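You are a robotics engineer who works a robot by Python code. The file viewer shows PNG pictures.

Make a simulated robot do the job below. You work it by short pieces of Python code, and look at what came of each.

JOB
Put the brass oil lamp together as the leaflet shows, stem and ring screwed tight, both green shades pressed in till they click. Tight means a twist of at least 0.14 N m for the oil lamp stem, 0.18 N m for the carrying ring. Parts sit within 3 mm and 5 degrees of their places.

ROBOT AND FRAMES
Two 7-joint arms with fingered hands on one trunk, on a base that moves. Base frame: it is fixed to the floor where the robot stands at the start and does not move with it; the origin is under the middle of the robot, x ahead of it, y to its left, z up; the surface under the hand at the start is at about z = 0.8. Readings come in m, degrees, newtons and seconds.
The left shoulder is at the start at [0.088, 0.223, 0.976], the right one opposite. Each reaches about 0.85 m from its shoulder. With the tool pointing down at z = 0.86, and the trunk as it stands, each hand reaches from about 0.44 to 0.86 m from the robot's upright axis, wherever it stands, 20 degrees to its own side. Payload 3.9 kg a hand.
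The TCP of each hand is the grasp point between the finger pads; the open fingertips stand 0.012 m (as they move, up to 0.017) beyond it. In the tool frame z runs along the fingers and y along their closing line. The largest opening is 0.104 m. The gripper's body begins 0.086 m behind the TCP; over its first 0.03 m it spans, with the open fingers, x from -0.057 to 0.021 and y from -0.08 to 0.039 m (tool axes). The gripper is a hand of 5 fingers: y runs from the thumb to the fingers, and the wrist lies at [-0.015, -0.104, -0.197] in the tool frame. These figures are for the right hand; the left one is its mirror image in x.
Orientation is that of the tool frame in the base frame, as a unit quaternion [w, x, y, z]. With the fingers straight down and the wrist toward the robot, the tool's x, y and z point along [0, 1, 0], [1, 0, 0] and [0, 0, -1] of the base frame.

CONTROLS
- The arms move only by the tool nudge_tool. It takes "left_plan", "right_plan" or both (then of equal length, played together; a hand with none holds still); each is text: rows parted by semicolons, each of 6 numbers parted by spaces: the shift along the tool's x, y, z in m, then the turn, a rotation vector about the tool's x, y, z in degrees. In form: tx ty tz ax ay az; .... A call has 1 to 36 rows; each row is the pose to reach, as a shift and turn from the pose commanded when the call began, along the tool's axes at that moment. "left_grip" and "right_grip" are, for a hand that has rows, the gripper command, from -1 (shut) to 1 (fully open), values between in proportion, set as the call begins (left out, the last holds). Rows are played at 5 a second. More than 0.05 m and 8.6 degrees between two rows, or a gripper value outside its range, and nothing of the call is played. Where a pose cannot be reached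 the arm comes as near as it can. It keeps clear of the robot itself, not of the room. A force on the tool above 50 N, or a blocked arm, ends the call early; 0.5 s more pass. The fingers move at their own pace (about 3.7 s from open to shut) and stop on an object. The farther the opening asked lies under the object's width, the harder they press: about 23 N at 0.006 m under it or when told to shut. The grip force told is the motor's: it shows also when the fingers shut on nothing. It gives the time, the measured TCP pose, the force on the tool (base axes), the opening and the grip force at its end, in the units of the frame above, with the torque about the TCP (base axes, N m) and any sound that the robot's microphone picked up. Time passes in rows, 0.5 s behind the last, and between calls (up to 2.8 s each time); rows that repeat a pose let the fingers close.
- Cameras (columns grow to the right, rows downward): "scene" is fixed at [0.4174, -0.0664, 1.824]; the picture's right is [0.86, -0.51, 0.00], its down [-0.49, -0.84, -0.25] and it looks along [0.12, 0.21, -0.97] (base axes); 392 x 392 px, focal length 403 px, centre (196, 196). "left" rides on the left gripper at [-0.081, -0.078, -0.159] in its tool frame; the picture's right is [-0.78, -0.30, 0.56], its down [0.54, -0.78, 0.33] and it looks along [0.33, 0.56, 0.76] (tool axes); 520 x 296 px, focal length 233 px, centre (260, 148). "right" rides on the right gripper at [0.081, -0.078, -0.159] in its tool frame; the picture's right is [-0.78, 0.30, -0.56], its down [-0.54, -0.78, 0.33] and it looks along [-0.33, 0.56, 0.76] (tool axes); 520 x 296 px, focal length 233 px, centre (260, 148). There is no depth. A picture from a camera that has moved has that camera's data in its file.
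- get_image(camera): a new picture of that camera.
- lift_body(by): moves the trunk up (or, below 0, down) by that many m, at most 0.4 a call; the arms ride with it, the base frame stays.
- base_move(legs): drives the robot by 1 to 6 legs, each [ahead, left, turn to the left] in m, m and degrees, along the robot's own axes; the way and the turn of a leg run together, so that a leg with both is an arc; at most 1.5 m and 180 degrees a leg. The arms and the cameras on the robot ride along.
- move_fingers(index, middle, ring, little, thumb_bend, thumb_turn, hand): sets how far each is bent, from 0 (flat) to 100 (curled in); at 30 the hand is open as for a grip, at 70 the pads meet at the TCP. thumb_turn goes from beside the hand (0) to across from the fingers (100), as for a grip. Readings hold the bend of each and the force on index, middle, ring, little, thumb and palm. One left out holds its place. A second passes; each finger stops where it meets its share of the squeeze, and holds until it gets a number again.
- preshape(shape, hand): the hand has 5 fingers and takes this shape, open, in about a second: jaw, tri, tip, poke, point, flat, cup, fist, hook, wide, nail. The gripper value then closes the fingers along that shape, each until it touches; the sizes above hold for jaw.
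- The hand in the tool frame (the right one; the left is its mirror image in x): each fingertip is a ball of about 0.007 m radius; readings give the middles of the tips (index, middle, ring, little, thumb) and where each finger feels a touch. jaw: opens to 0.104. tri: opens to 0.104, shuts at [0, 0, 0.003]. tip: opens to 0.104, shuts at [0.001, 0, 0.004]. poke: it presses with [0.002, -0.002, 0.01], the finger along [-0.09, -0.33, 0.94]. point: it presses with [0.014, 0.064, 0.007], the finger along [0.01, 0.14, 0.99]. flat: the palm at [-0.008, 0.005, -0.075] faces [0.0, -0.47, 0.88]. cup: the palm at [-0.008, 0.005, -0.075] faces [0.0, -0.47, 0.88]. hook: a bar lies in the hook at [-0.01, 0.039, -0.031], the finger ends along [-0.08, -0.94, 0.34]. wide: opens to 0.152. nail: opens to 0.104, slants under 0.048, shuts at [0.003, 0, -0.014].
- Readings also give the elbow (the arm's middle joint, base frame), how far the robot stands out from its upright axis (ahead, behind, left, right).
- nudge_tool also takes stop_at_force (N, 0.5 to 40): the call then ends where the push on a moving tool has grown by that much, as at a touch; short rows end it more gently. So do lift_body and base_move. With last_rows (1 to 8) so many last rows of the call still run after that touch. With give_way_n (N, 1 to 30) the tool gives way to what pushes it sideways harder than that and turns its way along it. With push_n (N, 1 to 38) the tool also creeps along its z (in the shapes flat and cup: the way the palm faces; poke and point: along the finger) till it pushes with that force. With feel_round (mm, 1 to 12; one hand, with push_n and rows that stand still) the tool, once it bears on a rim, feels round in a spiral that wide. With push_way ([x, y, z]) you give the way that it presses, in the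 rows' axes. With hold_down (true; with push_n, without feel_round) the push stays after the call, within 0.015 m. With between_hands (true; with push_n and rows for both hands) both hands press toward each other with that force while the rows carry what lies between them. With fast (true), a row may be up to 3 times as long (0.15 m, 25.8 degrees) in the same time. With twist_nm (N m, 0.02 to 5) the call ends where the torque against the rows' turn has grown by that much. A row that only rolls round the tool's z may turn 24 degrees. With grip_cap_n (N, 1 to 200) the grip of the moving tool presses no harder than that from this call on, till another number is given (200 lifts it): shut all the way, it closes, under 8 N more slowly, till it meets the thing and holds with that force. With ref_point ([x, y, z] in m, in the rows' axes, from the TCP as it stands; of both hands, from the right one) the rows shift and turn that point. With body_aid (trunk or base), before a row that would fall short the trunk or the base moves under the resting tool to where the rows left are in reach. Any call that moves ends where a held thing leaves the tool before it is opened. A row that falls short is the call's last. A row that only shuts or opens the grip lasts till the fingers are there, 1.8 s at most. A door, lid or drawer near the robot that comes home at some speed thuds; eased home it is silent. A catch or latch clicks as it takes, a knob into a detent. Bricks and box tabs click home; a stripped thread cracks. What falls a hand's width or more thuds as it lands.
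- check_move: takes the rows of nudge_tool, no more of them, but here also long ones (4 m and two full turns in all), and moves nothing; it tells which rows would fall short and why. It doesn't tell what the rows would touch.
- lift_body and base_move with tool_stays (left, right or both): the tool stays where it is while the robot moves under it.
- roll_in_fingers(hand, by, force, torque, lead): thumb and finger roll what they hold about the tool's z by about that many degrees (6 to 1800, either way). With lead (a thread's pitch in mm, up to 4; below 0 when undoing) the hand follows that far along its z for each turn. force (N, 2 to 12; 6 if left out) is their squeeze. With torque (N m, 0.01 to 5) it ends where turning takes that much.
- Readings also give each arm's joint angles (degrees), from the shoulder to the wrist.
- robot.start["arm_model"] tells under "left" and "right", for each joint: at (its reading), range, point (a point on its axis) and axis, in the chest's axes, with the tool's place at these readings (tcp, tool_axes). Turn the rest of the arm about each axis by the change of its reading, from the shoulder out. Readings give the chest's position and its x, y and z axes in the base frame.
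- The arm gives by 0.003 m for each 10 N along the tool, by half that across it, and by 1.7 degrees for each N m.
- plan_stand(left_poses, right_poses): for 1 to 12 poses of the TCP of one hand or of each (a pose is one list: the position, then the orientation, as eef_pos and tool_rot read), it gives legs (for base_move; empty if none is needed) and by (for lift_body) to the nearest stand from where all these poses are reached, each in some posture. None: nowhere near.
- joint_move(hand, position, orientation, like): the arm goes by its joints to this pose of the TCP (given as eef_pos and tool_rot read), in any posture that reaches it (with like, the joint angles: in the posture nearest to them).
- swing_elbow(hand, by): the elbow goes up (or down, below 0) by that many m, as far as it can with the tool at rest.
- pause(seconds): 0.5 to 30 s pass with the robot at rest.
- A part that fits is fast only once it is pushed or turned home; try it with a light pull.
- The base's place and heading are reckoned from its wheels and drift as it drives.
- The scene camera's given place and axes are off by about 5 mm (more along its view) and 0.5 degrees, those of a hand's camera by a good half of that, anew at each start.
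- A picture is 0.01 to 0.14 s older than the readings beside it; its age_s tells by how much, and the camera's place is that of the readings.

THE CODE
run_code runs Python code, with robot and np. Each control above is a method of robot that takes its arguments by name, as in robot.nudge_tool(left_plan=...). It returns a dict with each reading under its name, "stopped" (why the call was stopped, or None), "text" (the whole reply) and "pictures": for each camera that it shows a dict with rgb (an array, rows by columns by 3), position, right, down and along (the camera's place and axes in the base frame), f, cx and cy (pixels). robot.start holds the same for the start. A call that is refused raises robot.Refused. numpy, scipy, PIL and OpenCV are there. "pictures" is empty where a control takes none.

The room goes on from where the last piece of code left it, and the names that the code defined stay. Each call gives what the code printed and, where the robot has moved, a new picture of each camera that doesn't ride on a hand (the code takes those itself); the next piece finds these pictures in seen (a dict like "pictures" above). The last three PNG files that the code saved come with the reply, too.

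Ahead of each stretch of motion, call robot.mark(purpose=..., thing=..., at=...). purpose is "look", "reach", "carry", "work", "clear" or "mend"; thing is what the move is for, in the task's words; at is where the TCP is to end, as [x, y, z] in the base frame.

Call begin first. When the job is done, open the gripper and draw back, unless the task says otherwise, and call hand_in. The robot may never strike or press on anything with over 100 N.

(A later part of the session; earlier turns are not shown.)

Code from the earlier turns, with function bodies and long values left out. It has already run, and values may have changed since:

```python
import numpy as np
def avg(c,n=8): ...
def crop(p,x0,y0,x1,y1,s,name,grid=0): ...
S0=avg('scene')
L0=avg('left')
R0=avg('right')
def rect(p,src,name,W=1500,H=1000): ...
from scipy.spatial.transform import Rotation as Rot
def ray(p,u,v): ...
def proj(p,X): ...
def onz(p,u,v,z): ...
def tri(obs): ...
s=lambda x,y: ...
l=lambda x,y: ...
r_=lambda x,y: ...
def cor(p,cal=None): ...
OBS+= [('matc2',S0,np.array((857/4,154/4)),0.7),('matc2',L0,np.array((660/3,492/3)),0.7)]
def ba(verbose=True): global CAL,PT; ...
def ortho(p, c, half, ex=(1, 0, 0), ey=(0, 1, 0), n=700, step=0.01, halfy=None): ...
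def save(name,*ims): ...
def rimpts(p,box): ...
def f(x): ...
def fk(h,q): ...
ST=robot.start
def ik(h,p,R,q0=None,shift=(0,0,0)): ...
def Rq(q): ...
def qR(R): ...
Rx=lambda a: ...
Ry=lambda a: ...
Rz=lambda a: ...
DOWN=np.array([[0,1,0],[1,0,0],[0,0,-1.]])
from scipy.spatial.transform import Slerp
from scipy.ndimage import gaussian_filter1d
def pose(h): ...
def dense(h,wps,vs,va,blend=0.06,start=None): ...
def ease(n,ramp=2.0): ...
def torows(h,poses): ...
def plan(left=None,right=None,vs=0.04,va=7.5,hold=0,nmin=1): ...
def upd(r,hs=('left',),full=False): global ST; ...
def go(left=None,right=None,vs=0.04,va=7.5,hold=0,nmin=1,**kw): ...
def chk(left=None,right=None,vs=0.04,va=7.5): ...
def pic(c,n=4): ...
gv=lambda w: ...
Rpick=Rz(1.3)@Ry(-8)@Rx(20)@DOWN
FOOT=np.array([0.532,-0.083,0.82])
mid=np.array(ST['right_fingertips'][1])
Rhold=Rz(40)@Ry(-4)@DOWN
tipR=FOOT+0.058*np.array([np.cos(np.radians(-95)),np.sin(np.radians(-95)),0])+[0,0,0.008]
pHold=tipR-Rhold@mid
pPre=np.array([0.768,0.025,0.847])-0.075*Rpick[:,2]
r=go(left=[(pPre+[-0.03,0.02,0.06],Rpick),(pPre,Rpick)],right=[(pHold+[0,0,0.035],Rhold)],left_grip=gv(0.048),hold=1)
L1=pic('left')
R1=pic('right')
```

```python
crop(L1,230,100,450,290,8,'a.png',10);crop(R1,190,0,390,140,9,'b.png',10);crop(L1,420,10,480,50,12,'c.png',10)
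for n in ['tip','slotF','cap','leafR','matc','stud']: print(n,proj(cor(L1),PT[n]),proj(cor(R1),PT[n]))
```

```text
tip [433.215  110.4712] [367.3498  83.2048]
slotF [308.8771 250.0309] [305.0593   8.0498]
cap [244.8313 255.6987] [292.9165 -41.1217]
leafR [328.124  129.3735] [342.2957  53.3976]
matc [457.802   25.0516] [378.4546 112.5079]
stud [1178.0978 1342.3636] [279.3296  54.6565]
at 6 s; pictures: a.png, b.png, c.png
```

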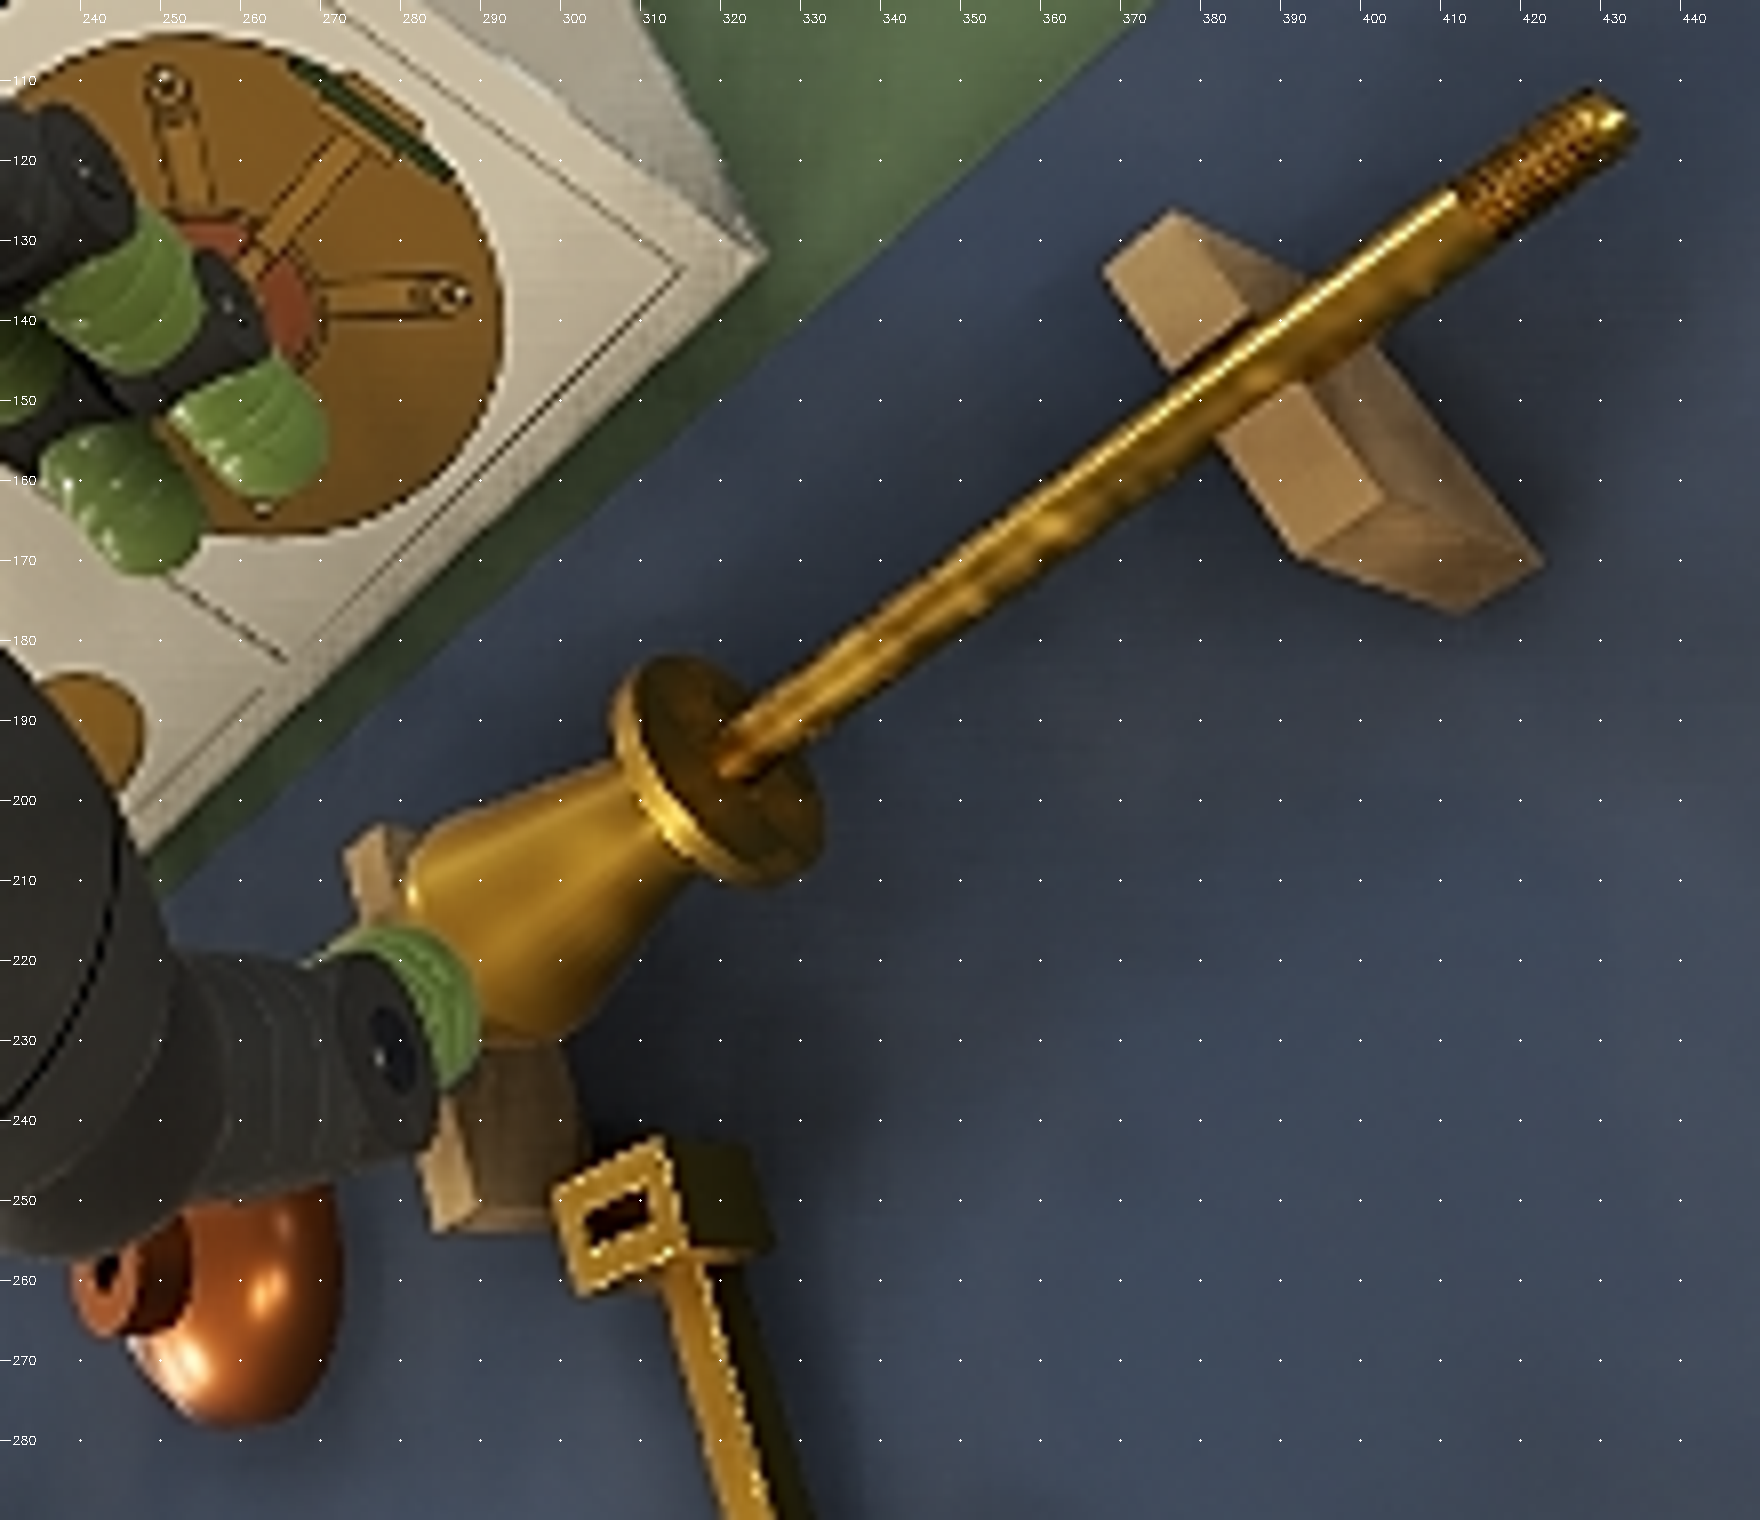

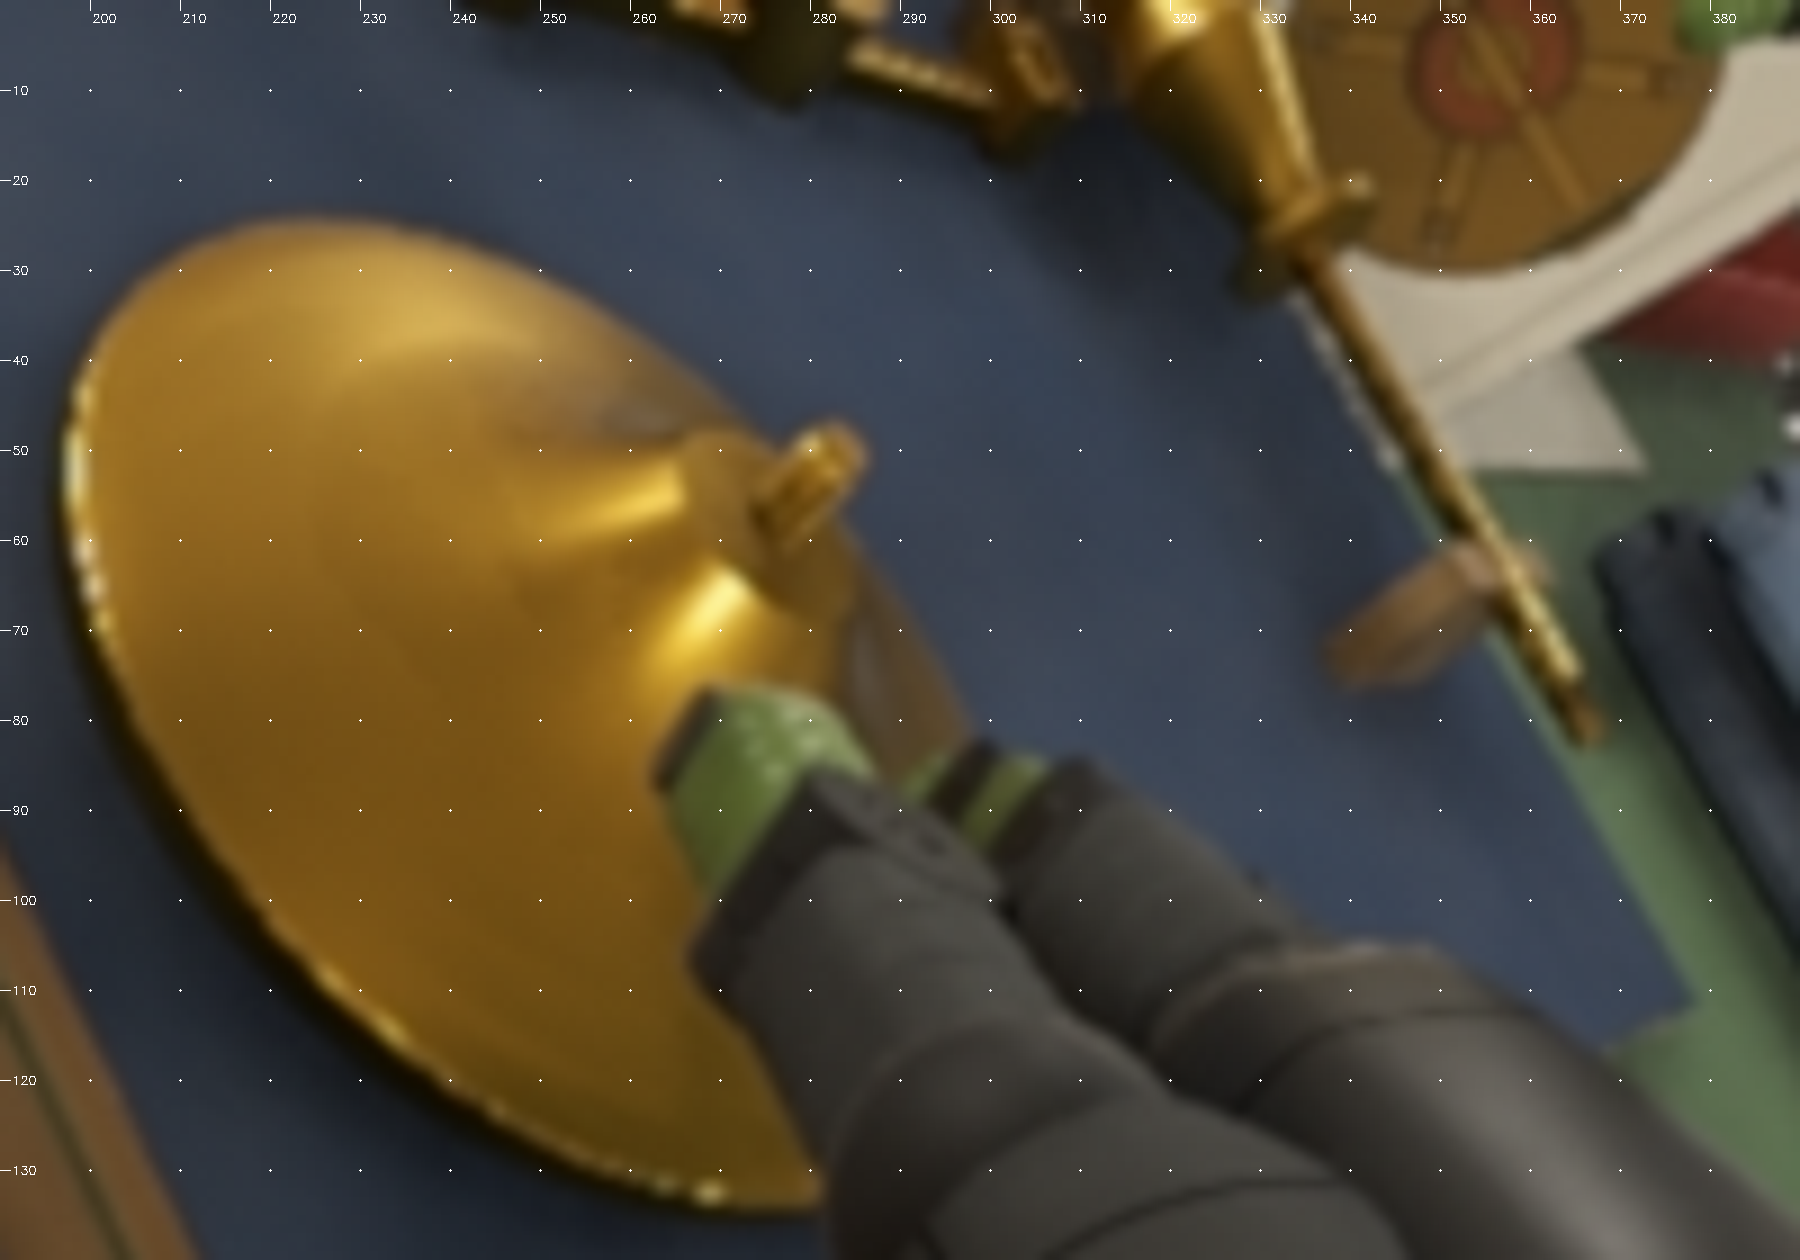

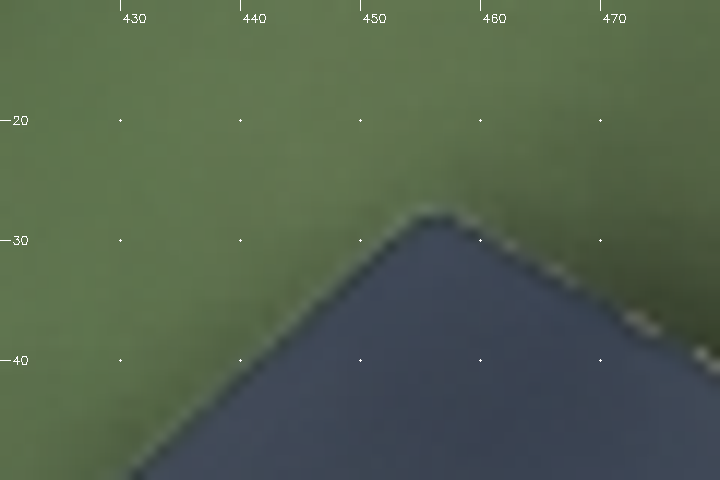

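```python
a=lambda x,y:np.array((230+x/8,100+y/8)); b=lambda x,y:np.array((190+x/9,y/9))
OBS+=[('tip',L1,a(1612,113),0.5),('slotF',L1,a(617,1216),0.3),('cap',L1,a(106,1272),0.4),('leafR',L1,a(769,256),0.5),('matc',L1,np.array((420+432/12,10+207/12)),0.5),('collar',L1,a(727,768),0.6),
('tip',R1,b(1592,740),0.7),('slotF',R1,b(1037,62),0.7),('leafR',R1,b(1392,470),1.5),('matc',R1,b(1698,1004),0.5),('collar',R1,b(1303,243),1.0),('stud',R1,b(840,443),0.5)]
OBS=[o for o in OBS if not(o[0]=='stud' and o[1] is R0)]+[('stud',R0,np.array(r_(1040,1278)),1.0)]
c14=lambda x,y:np.array((350+x/14,y/14))
OBS+=[('vb1',L1,a(1293,556),0.4),('vb1',L0,c14(1400,340),0.4),('vb2',L1,a(1386,498),0.4),('vb2',L0,c14(1478,287),0.4),('vb3',L1,a(1101,270),0.4),('vb3',L0,c14(1172,205),0.4),('vb4',L1,a(1173,208),0.4),('vb4',L0,c14(1245,152),0.4),
('vb5',L1,a(1461,615),0.5),('vb5',L0,c14(1388,507),0.6),('vb6',L1,a(1546,564),0.5),('vb6',L0,c14(1460,455),0.7)]
ba()
p,R=L1['pose']
for t in ST['left_fingertips']: print(proj(cor(L1),p+R@t),proj(L1,p+R@t))
save('a.png',*[ortho(p,(0.76,-0.02,PT['tip'][2]),0.045,n=450,halfy=0.115) for p in (S0,L0,L1,R1)])
d=PT['stud']-R1['position']; d[2]=0; d/=np.linalg.norm(d); ex=np.array([d[1],-d[0],0])
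save('b.png',ortho(R1,PT['stud']-[0,0,0.02],0.09,ex=ex,ey=(0,0,1),n=1400,halfy=0.05)); print(PT['stud']@ex)
```

```text
scene [-0.556  -0.0892  5.1372] [-0.1174 -0.2989 -0.0379]
left [-0.2129  0.4136 -3.2416] [-0.0721 -0.0369  0.1312]
right [ 0.3456 -0.304   1.8534] [-0.0372 -0.0067  0.0797]
bar [0.6561 0.056  0.8368] [(-0.0, -0.1), (0.0, 0.1), (0.1, -0.0)]
cap [0.7522 0.16   0.8474] [(-0.1, 0.1), (0.1, 0.1), (-0.1, -0.0), (-0.2, -0.9)]
collar [0.7645 0.0017 0.8446] [(-0.1, 1.1), (-0.2, 0.3), (0.2, 1.9), (-0.4, -0.1), (-0.1, 0.5)]
font [0.5924 0.1538 0.8645] [(0.1, -0.0), (0.1, 0.2), (0.1, -0.1)]
leafR [ 0.8576 -0.0132  0.8041] [(-0.2, 0.3), (0.1, 0.0), (-0.2, -0.3), (-0.0, -0.3), (-1.8, -0.6)]
matc [ 0.8382 -0.17    0.814 ] [(0.1, -0.0), (0.1, 0.2), (-0.0, 0.0), (0.0, -0.0)]
matc2 [0.8189 0.527  0.8155] [(0.0, 0.0), (-0.0, 0.0)]
rackFL [0.5184 0.2318 0.8316] [(0.0, -0.0), (0.0, 0.0)]
rackFR [0.5229 0.0712 0.8308] [(-0.2, 0.1), (-0.0, 0.0), (0.1, -0.1)]
rackNL [0.478  0.2299 0.8375] [(-0.1, 0.0), (-0.0, -0.0)]
rackNR [0.4832 0.0706 0.829 ] [(-0.1, -0.1), (0.1, 0.2), (0.2, -0.2)]
slotF [0.726  0.0535 0.832 ] [(0.1, -0.3), (-0.1, -0.1), (-0.0, 0.2), (0.1, 0.1), (0.2, -0.2)]
slotN [0.586  0.0583 0.8329] [(-0.0, 0.0), (-0.0, -0.0), (-0.0, 0.0)]
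stud [ 0.5279 -0.082   0.8688] [(0.3, 0.1), (0.0, 0.0), (-0.5, 0.0)]
tip [ 0.7674 -0.1174  0.8455] [(-0.3, 0.1), (-0.3, 0.3), (-0.1, 0.5), (0.0, -0.0), (0.2, -0.0)]
vb1 [ 0.7472 -0.0731  0.8472] [(0.1, 0.1), (-0.2, -0.2)]
vb2 [ 0.7474 -0.0831  0.8467] [(0.1, 0.1), (-0.2, -0.2)]
vb3 [ 0.787  -0.072   0.8468] [(-0.0, -0.0), (0.1, 0.1)]
vb4 [ 0.7874 -0.082   0.8469] [(-0.0, -0.0), (0.0, 0.0)]
vb5 [ 0.7466 -0.0735  0.815 ] [(-0.0, -0.0), (0.0, 0.0)]
vb6 [ 0.7468 -0.0833  0.8153] [(-0.0, -0.0), (0.1, 0.1)]
wickF [0.655  0.1384 0.8621] [(0.2, -0.0), (-0.0, -0.1), (-0.2, 0.1)]
wickL [0.607  0.2168 0.8643] [(-0.0, 0.2), (-0.1, -0.0)]
wickN [0.5314 0.1693 0.8552] [(-0.1, 0.1), (-0.1, -0.1)]
wickR [0.5766 0.0906 0.8632] [(0.2, -0.0), (0.0, 0.0), (-0.1, 0.0)]
[263.0829 155.1187] [262.7237 155.9958]
[248.3613 164.8295] [247.7613 165.8047]
[193.5195 197.9387] [191.5077 199.7719]
[174.6692 206.8849] [172.1864 208.905 ]
[278.575 225.916] [278.3067 228.2629]
0.3251118352896929
at 6 s; pictures: a.png, b.png
```

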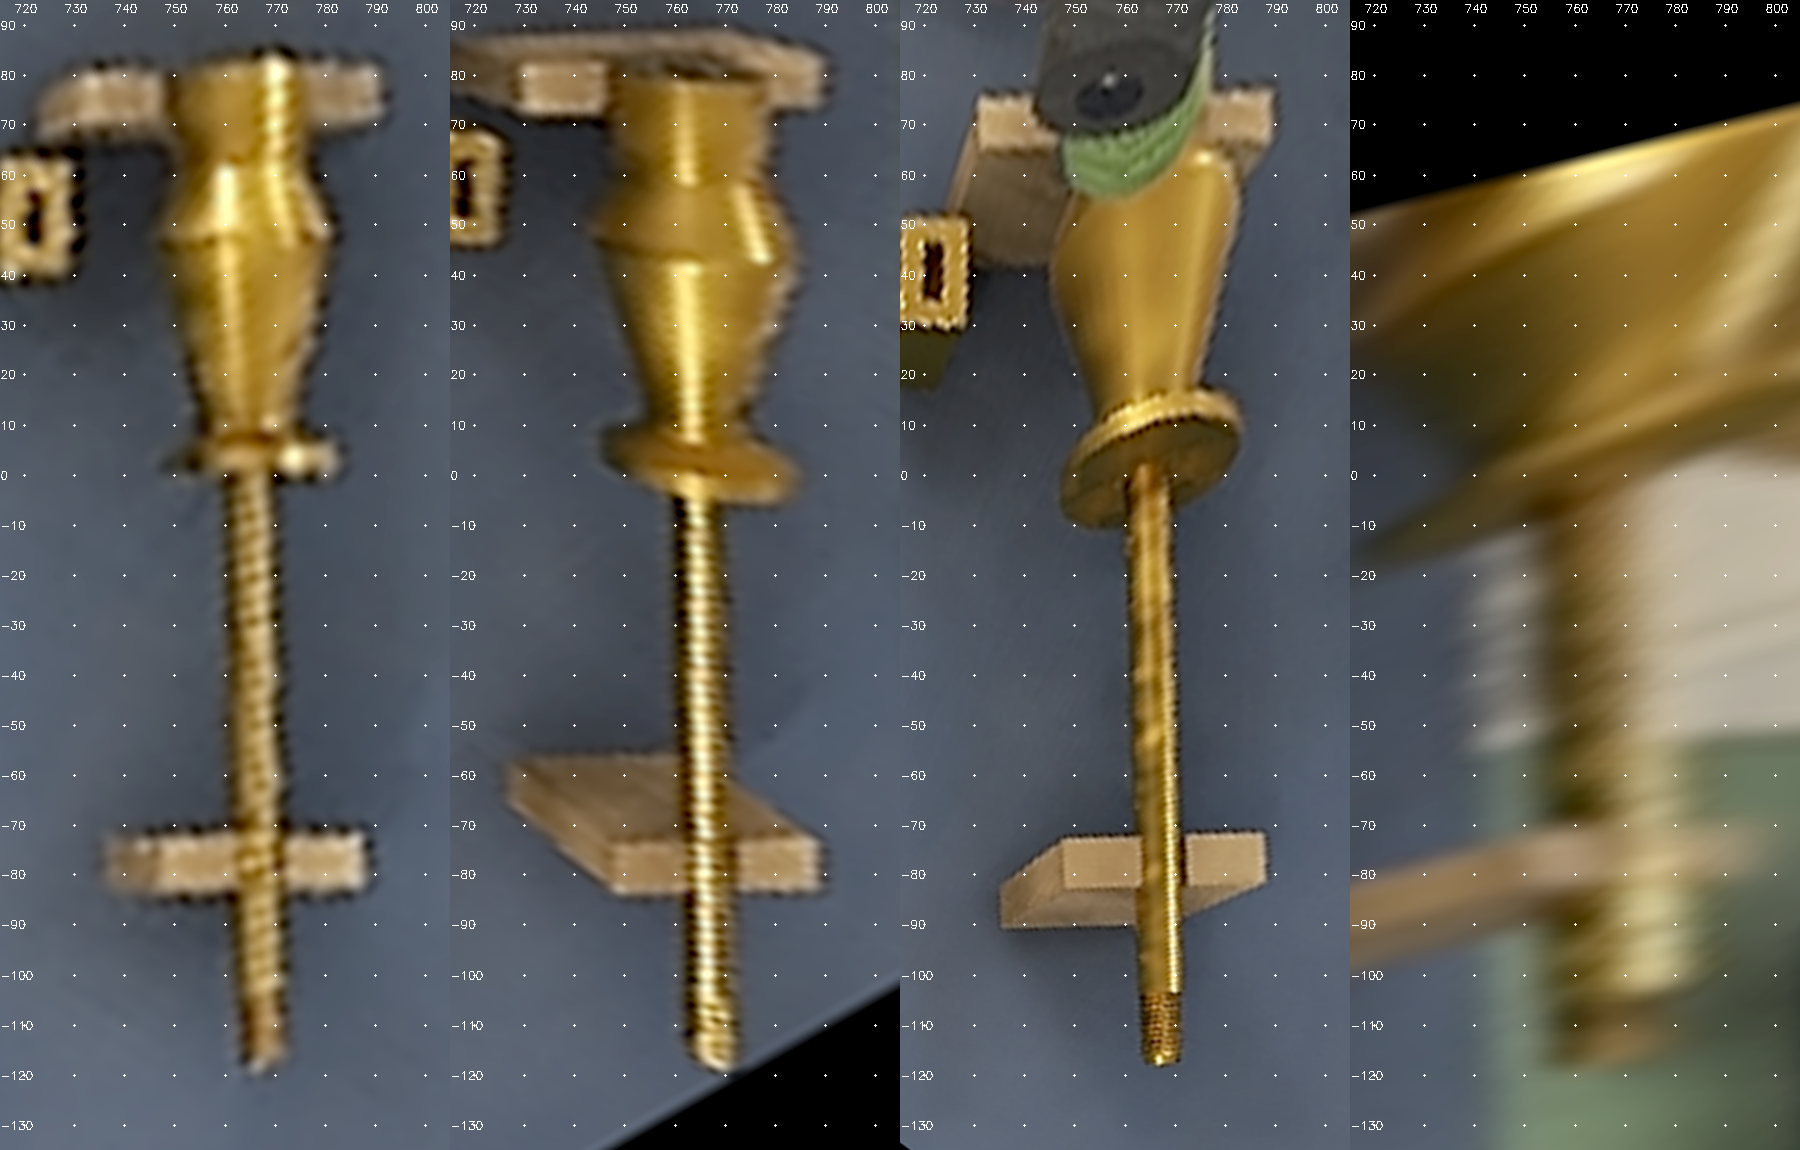

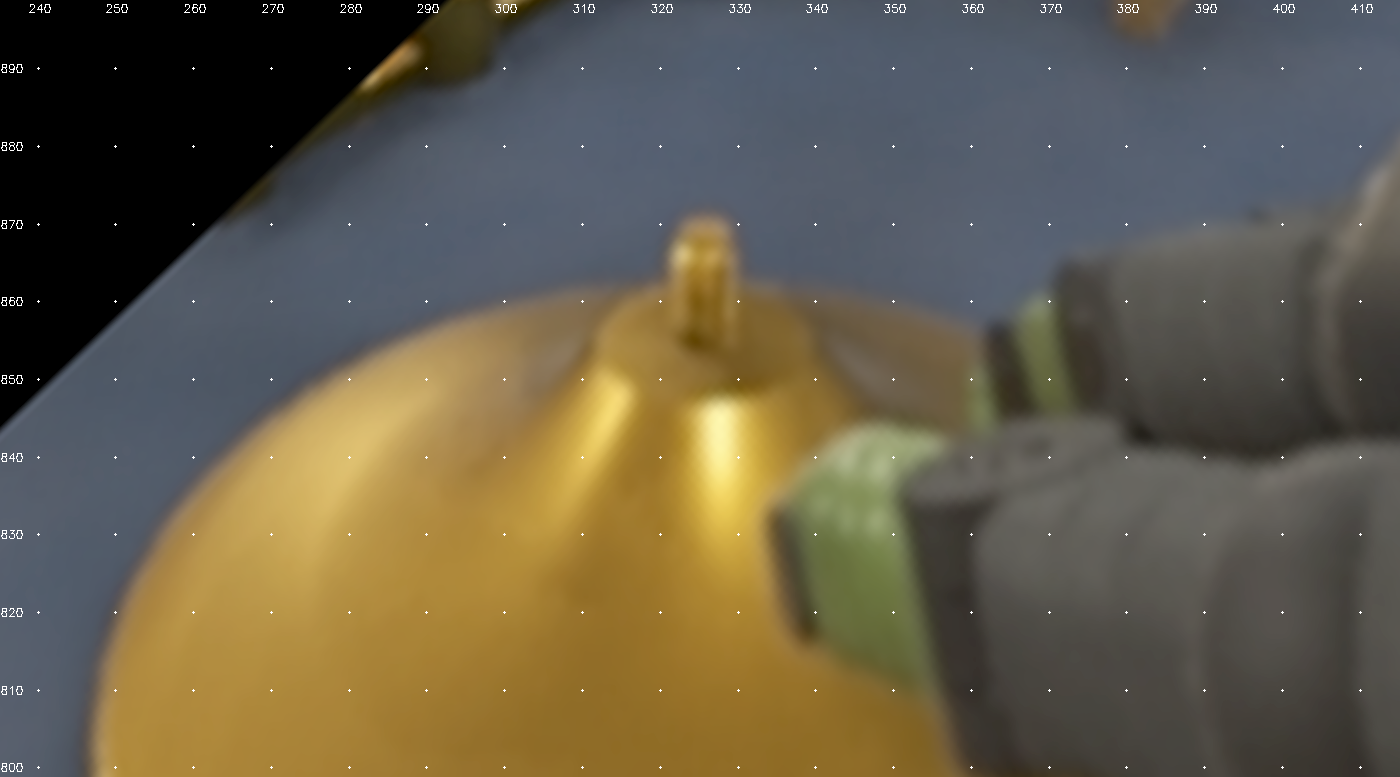

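```python
pG=np.array([0.764,0.026,0.845])-0.002*Rpick[:,2]
pR=pose('right')[0]+[-0.002,0,-0.022]
robot.mark(purpose='reach',thing='oil lamp stem',at=pG.tolist())
r=go(left=[(pG,Rpick)],right=[(pR,Rhold)],left_grip=gv(0.041),vs=0.02)
r=go(left=[(pG,Rpick)],left_grip=-1,hold=3)
print(r['left_fingertips'])
L2=pic('left');crop(L2,130,0,520,296,4,'a.png',20)
```

```text
t 7.2 stopped: None {"left joints allow a turn about the tool's z of": [50.0, -20.0], "right joints allow a turn about the tool's z of": [340.0, -10.0]}
  left [0.7643, 0.0242, 0.8451] [-0.076, 0.678, 0.711, 0.168] F [-0.6, -0.7, -0.7] T [-0.01, 0.0, -0.03] w 0.0404 g 0.1 ff [0.1, 0.1, 0.0, 0.0, 0.0, 0.1] q [112.8, -4.2, -94.3, 43.2, 51.6, -75.9, 48.5]
  right [0.4403, -0.1996, 0.816] [0.011, 0.422, 0.906, 0.035] F [0.1, -0.1, 0.7] T [0.01, -0.01, -0.01] w 0.0961 g 0.1 ff [0.0, 0.0, 0.0, 0.0, 0.0, 0.0] q [98.8, 75.6, -74.5, 135.3, -100.2, 58.5, -156.7]
t 8.6 stopped: None {'left_mean force': [1.15, -0.32, 0.38], 'left_touch': [[-0.0081, 0.0112, 0.0044], [0.01, 0.0141, 0.0057], None, None, [0.0007, -0.0109, 0.0048]], 'right_mean force': [0.14, -0.04, 0.15], "left joints allow a turn about the tool's z of": [50.0, -20.0]}
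  left [0.7627, 0.0239, 0.8477] [-0.077, 0.678, 0.71, 0.174] F [3.3, 0.4, 0.3] T [-0.02, -0.04, 0.01] w 0.0186 g 23.0 ff [4.0, 1.3, 0.1, 0.1, 3.2, 0.0] q [113.0, -4.2, -94.4, 43.4, 51.4, -76.2, 48.5]
[[-0.0082, 0.0152, 0.0047], [0.0087, 0.0192, 0.0044], [0.0251, -0.0074, -0.056], [0.0369, -0.0079, -0.0616], [-0.0002, -0.016, 0.0027]]
at 9 s; pictures: scene, a.png
```

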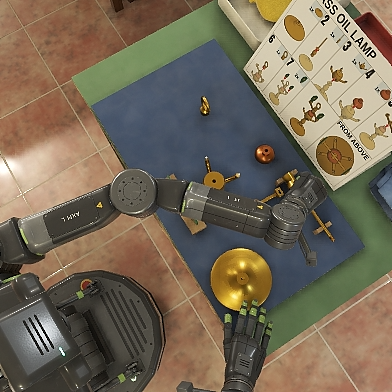

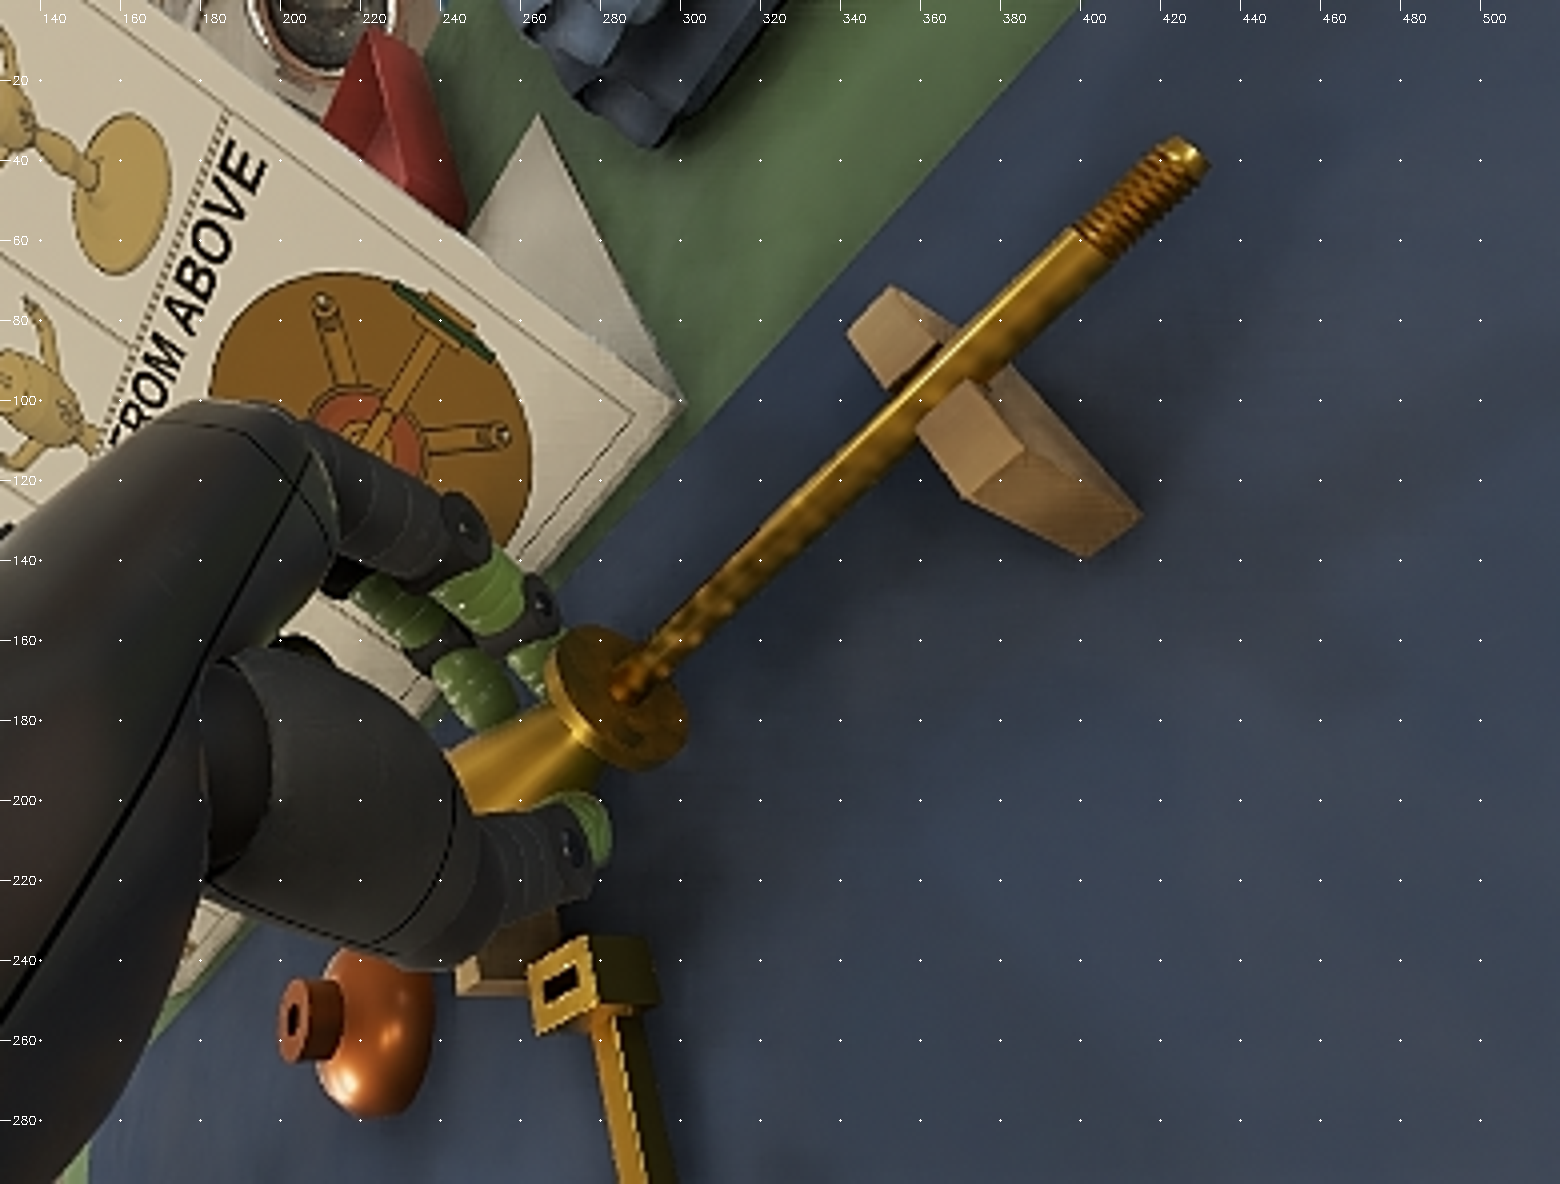

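```python
r=robot.get_image(camera='left'); print(r['text'][:600])
robot.mark(purpose='work',thing='oil lamp foot',at=(pR-[0,0,0.006]).tolist())
pw=(pose('right')[1].T@[0,0,-1.]).tolist()
r=upd(robot.nudge_tool(right_plan='; '.join(['0 0 0 0 0 0']*7),push_n=8,push_way=pw,hold_down=True),full=True)
```

```text
taken
t: 10.5
left_eef_pos: [0.763, 0.0236, 0.848]
left_tool_rot: [-0.077, 0.678, 0.71, 0.173]
left_contact_force: [3.3, -1.3, 1.1]
left_mean force: [2.68, -0.84, 0.85]
left_torque: [-0.01, -0.05, 0.01]
left_gripper_width: 0.0141
left_grasp_force: 22.2
left_shape: tri
left_bend: [63.0, 63.0, 100.0, 100.0, 63.0, 100.0]
left_finger forces: [14.5, 8.7, 0.0, 0.0, 20.1, 0.0]
left_fingertips: [[-0.0094, 0.014, 0.0051], [0.0076, 0.0162, 0.0035], [0.025, -0.004, -0.0659], [0.0366, -0.0053, -0.0712], [0.0006, -0.0149, 0.0023]]
left_touch: [[-0.0087, 0.0105, 0.0051], [0.0095, 0.0123, 0.006], -, -, [0.002, -0.01, 0.0036]]
left_joint angles: [112.9, -4.2, -94.4, 43.2, 51.3, -76.1, 48.5]
left_elbow: [0.4103, 0.1781, 1.01]
right_eef_pos: [0.4395, -0.2001, 0.7987]
right_tool_rot: [0.017, 0.422, 0.905, 0.041]
right_contact_force: [-0.6, -0.4, 3.4]
right_mean force: [-0.48, -0.5, 1.41]
right_still pressing with: 8
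right_torque: [0.23, -0.36, 0.03]
right_gripper_width: 0.0961
right_grasp_force: 0.1
right_shape: flat
right_bend: [0.0, 0.0, 0.0, 1.0, 70.0, 0.0]
right_finger forces: [0.4, 3.4, 0.0, 0.1, 0.0, 0.0]
right_fingertips: [[0.0126, 0.0958, -0.0247], [-0.0107, 0.1069, -0.0221], [-0.0313, 0.097, -0.0238], [-0.0534, 0.0742, -0.0343], [0.0398, 0.0574, -0.0474]]
right_touch: [[0.0115, 0.0974, -0.0189], [-0.0092, 0.1076, -0.0172], -, -, -]
right_joint angles: [95.9, 76.4, -75.7, 135.8, -104.0, 55.3, -156.5]
right_elbow: [0.1836, -0.5361, 0.963]
right joints allow a turn about the tool's z of: [340.0, -10.0]
trunk travel left (down, up): [-0.111, 0.28]
robot x, y, heading: [-0.0025, -0.0011, -0.2]
stands out: [0.815, 0.443, 0.28, 0.607]
chest position: [0.0532, -0.0016, 0.9847]
chest axes: [[0.9606, 0.0005, -0.2781], [0.0, 1.0, 0.002], [0.2781, -0.0019, 0.9606]]
at 11 s; pictures: scene
```

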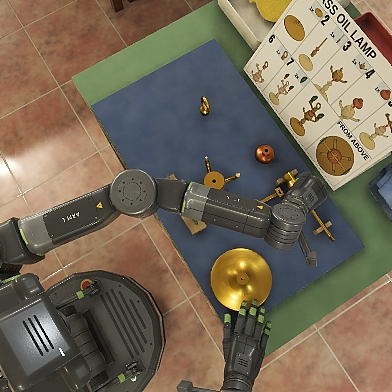

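```python
p,R=pose('left')
u_t=R.T@np.array([0.023,-1,0]); u_t/=np.linalg.norm(u_t); b_t=R.T@(np.array([0.7627,0.0815,0.845])-p)
def align(R,u_t,to=(0,0,1)):
    u=R@u_t; ax=np.cross(u,to); s_=np.linalg.norm(ax)
    return Rot.from_rotvec(ax/s_*np.arctan2(s_,u@to)).as_matrix()@R
Rup=align(Rz(48)@Rx(-90)@Rx(20)@DOWN,u_t)
STUD=PT['stud'].copy()
pU=STUD+[0,0,0.03]-Rup@b_t
Rm=Slerp([0,1],Rot.from_matrix([R,Rup]))(0.3).as_matrix()
wp=[(p+[0,0,0.035],R,2.5),((0.70,0.0,0.965),Rm),(pU,Rup)]
print(u_t,b_t,pU); pl=plan(left=wp); t=robot.check_move(**pl)['text']; print(t)
if 'every row is in reach' in t:
    robot.mark(purpose='carry',thing='oil lamp stem',at=pU.tolist())
    r=go(left=wp,hold=2); print(r['left_fingertips'],r['left_elbow'],r['right_contact_force'],r['right_eef_pos'])
    S3=pic('scene');L3=pic('left');R3=pic('right')
    crop(L3,130,0,520,296,4,'a.png',20);crop(R3,150,0,400,150,6,'b.png',10)
```

```text
[-0.9378  0.0023 -0.3472] [0.0532 0.0005 0.023 ] [ 0.5251 -0.0803  0.9567]
every row is in reach
left fingertips at the last pose, as now bent (base frame): [[0.54, -0.073, 0.964], [0.536, -0.066, 0.948], [0.47, -0.034, 0.956], [0.462, -0.029, 0.946], [0.516, -0.091, 0.956]]
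t 12.1 stopped: stopped in row 5 (left hand): the held thing left the tool; the commanded pose is now the measured one {'right_still pressing with': 8, 'right_touch': [[0.0134, 0.0969, -0.0185], [-0.0093, 0.1081, -0.0156], None, None, None], "left joints allow a turn about the tool's z of": [70.0, -30.0], 'stopped in row 5 (left hand)': 'the held thing left the tool; the commanded pose is now the measured one'}
  left [0.7417, 0.0183, 0.9072] [-0.014, 0.66, 0.738, 0.137] F [-0.4, -0.3, 0.0] T [-0.01, 0.01, -0.02] w 0.0 g 10.8 ff [0.0, 0.1, 0.0, 0.0, 0.1, 0.0] q [117.3, 1.2, -88.8, 53.9, 52.2, -81.2, 56.1]
[[-0.0091, 0.0048, 0.0039], [0.0086, 0.0062, 0.0041], [0.0251, -0.0075, -0.0549], [0.0361, -0.0083, -0.0614], [0.0003, -0.007, 0.0027]] [0.4085, 0.2092, 1.0407] [-1.6, -2.5, 7.2] [0.4419, -0.2, 0.7984]
at 12 s; pictures: scene, a.png, b.png
```

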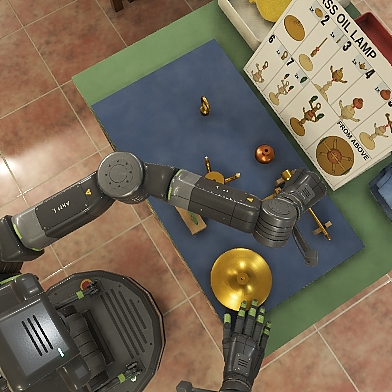

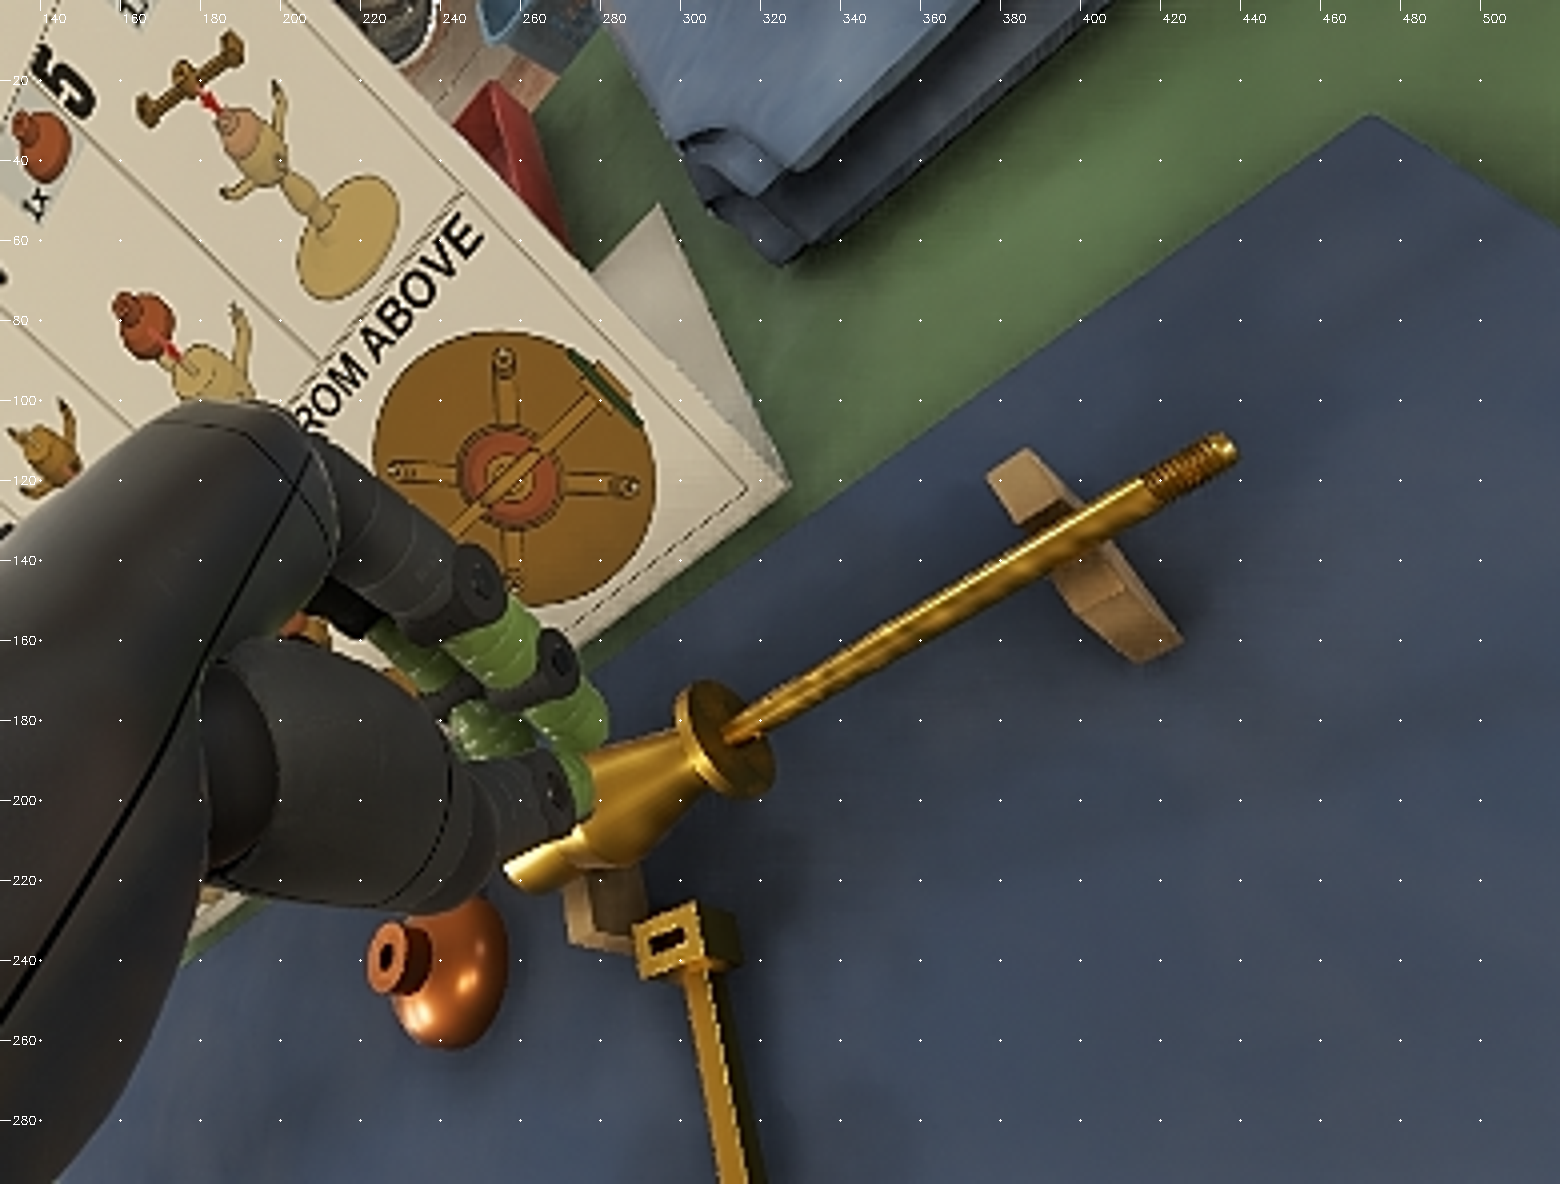

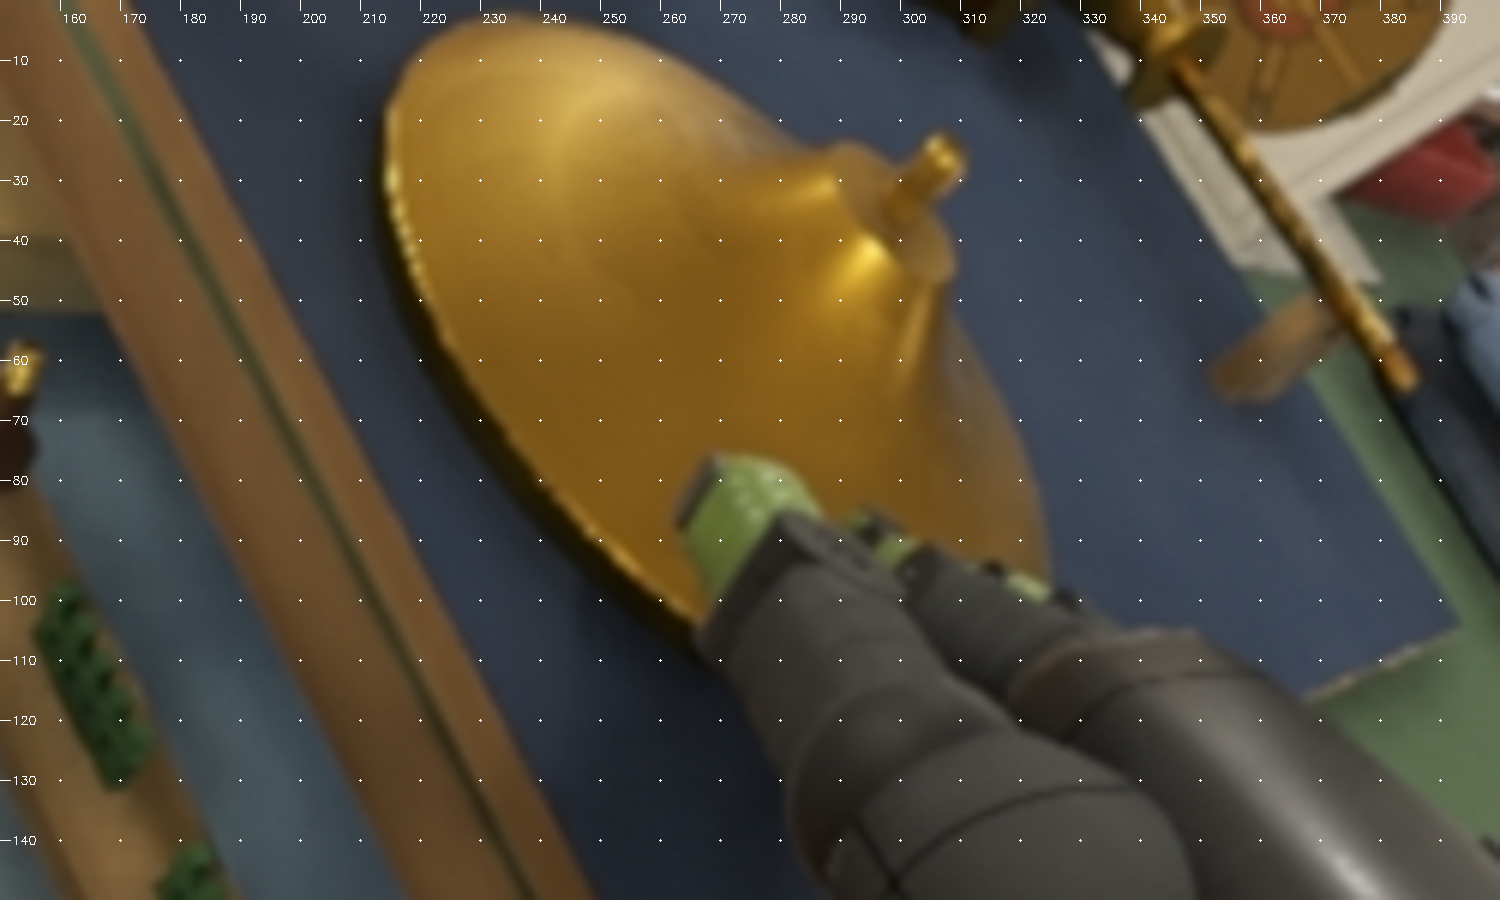

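```python
S4=pic('scene');L4=pic('left');R4=pic('right')
print(L3['position'],L4['position'])
crop(L4,200,80,470,280,6,'a.png',10);crop(R4,280,0,420,110,10,'b.png',10);crop(S4,250,140,360,260,10,'c.png',10)
```

```text
[ 0.6493 -0.1028  1.03  ] [ 0.6493 -0.1028  1.03  ]
at 12 s; pictures: a.png, b.png, c.png
```

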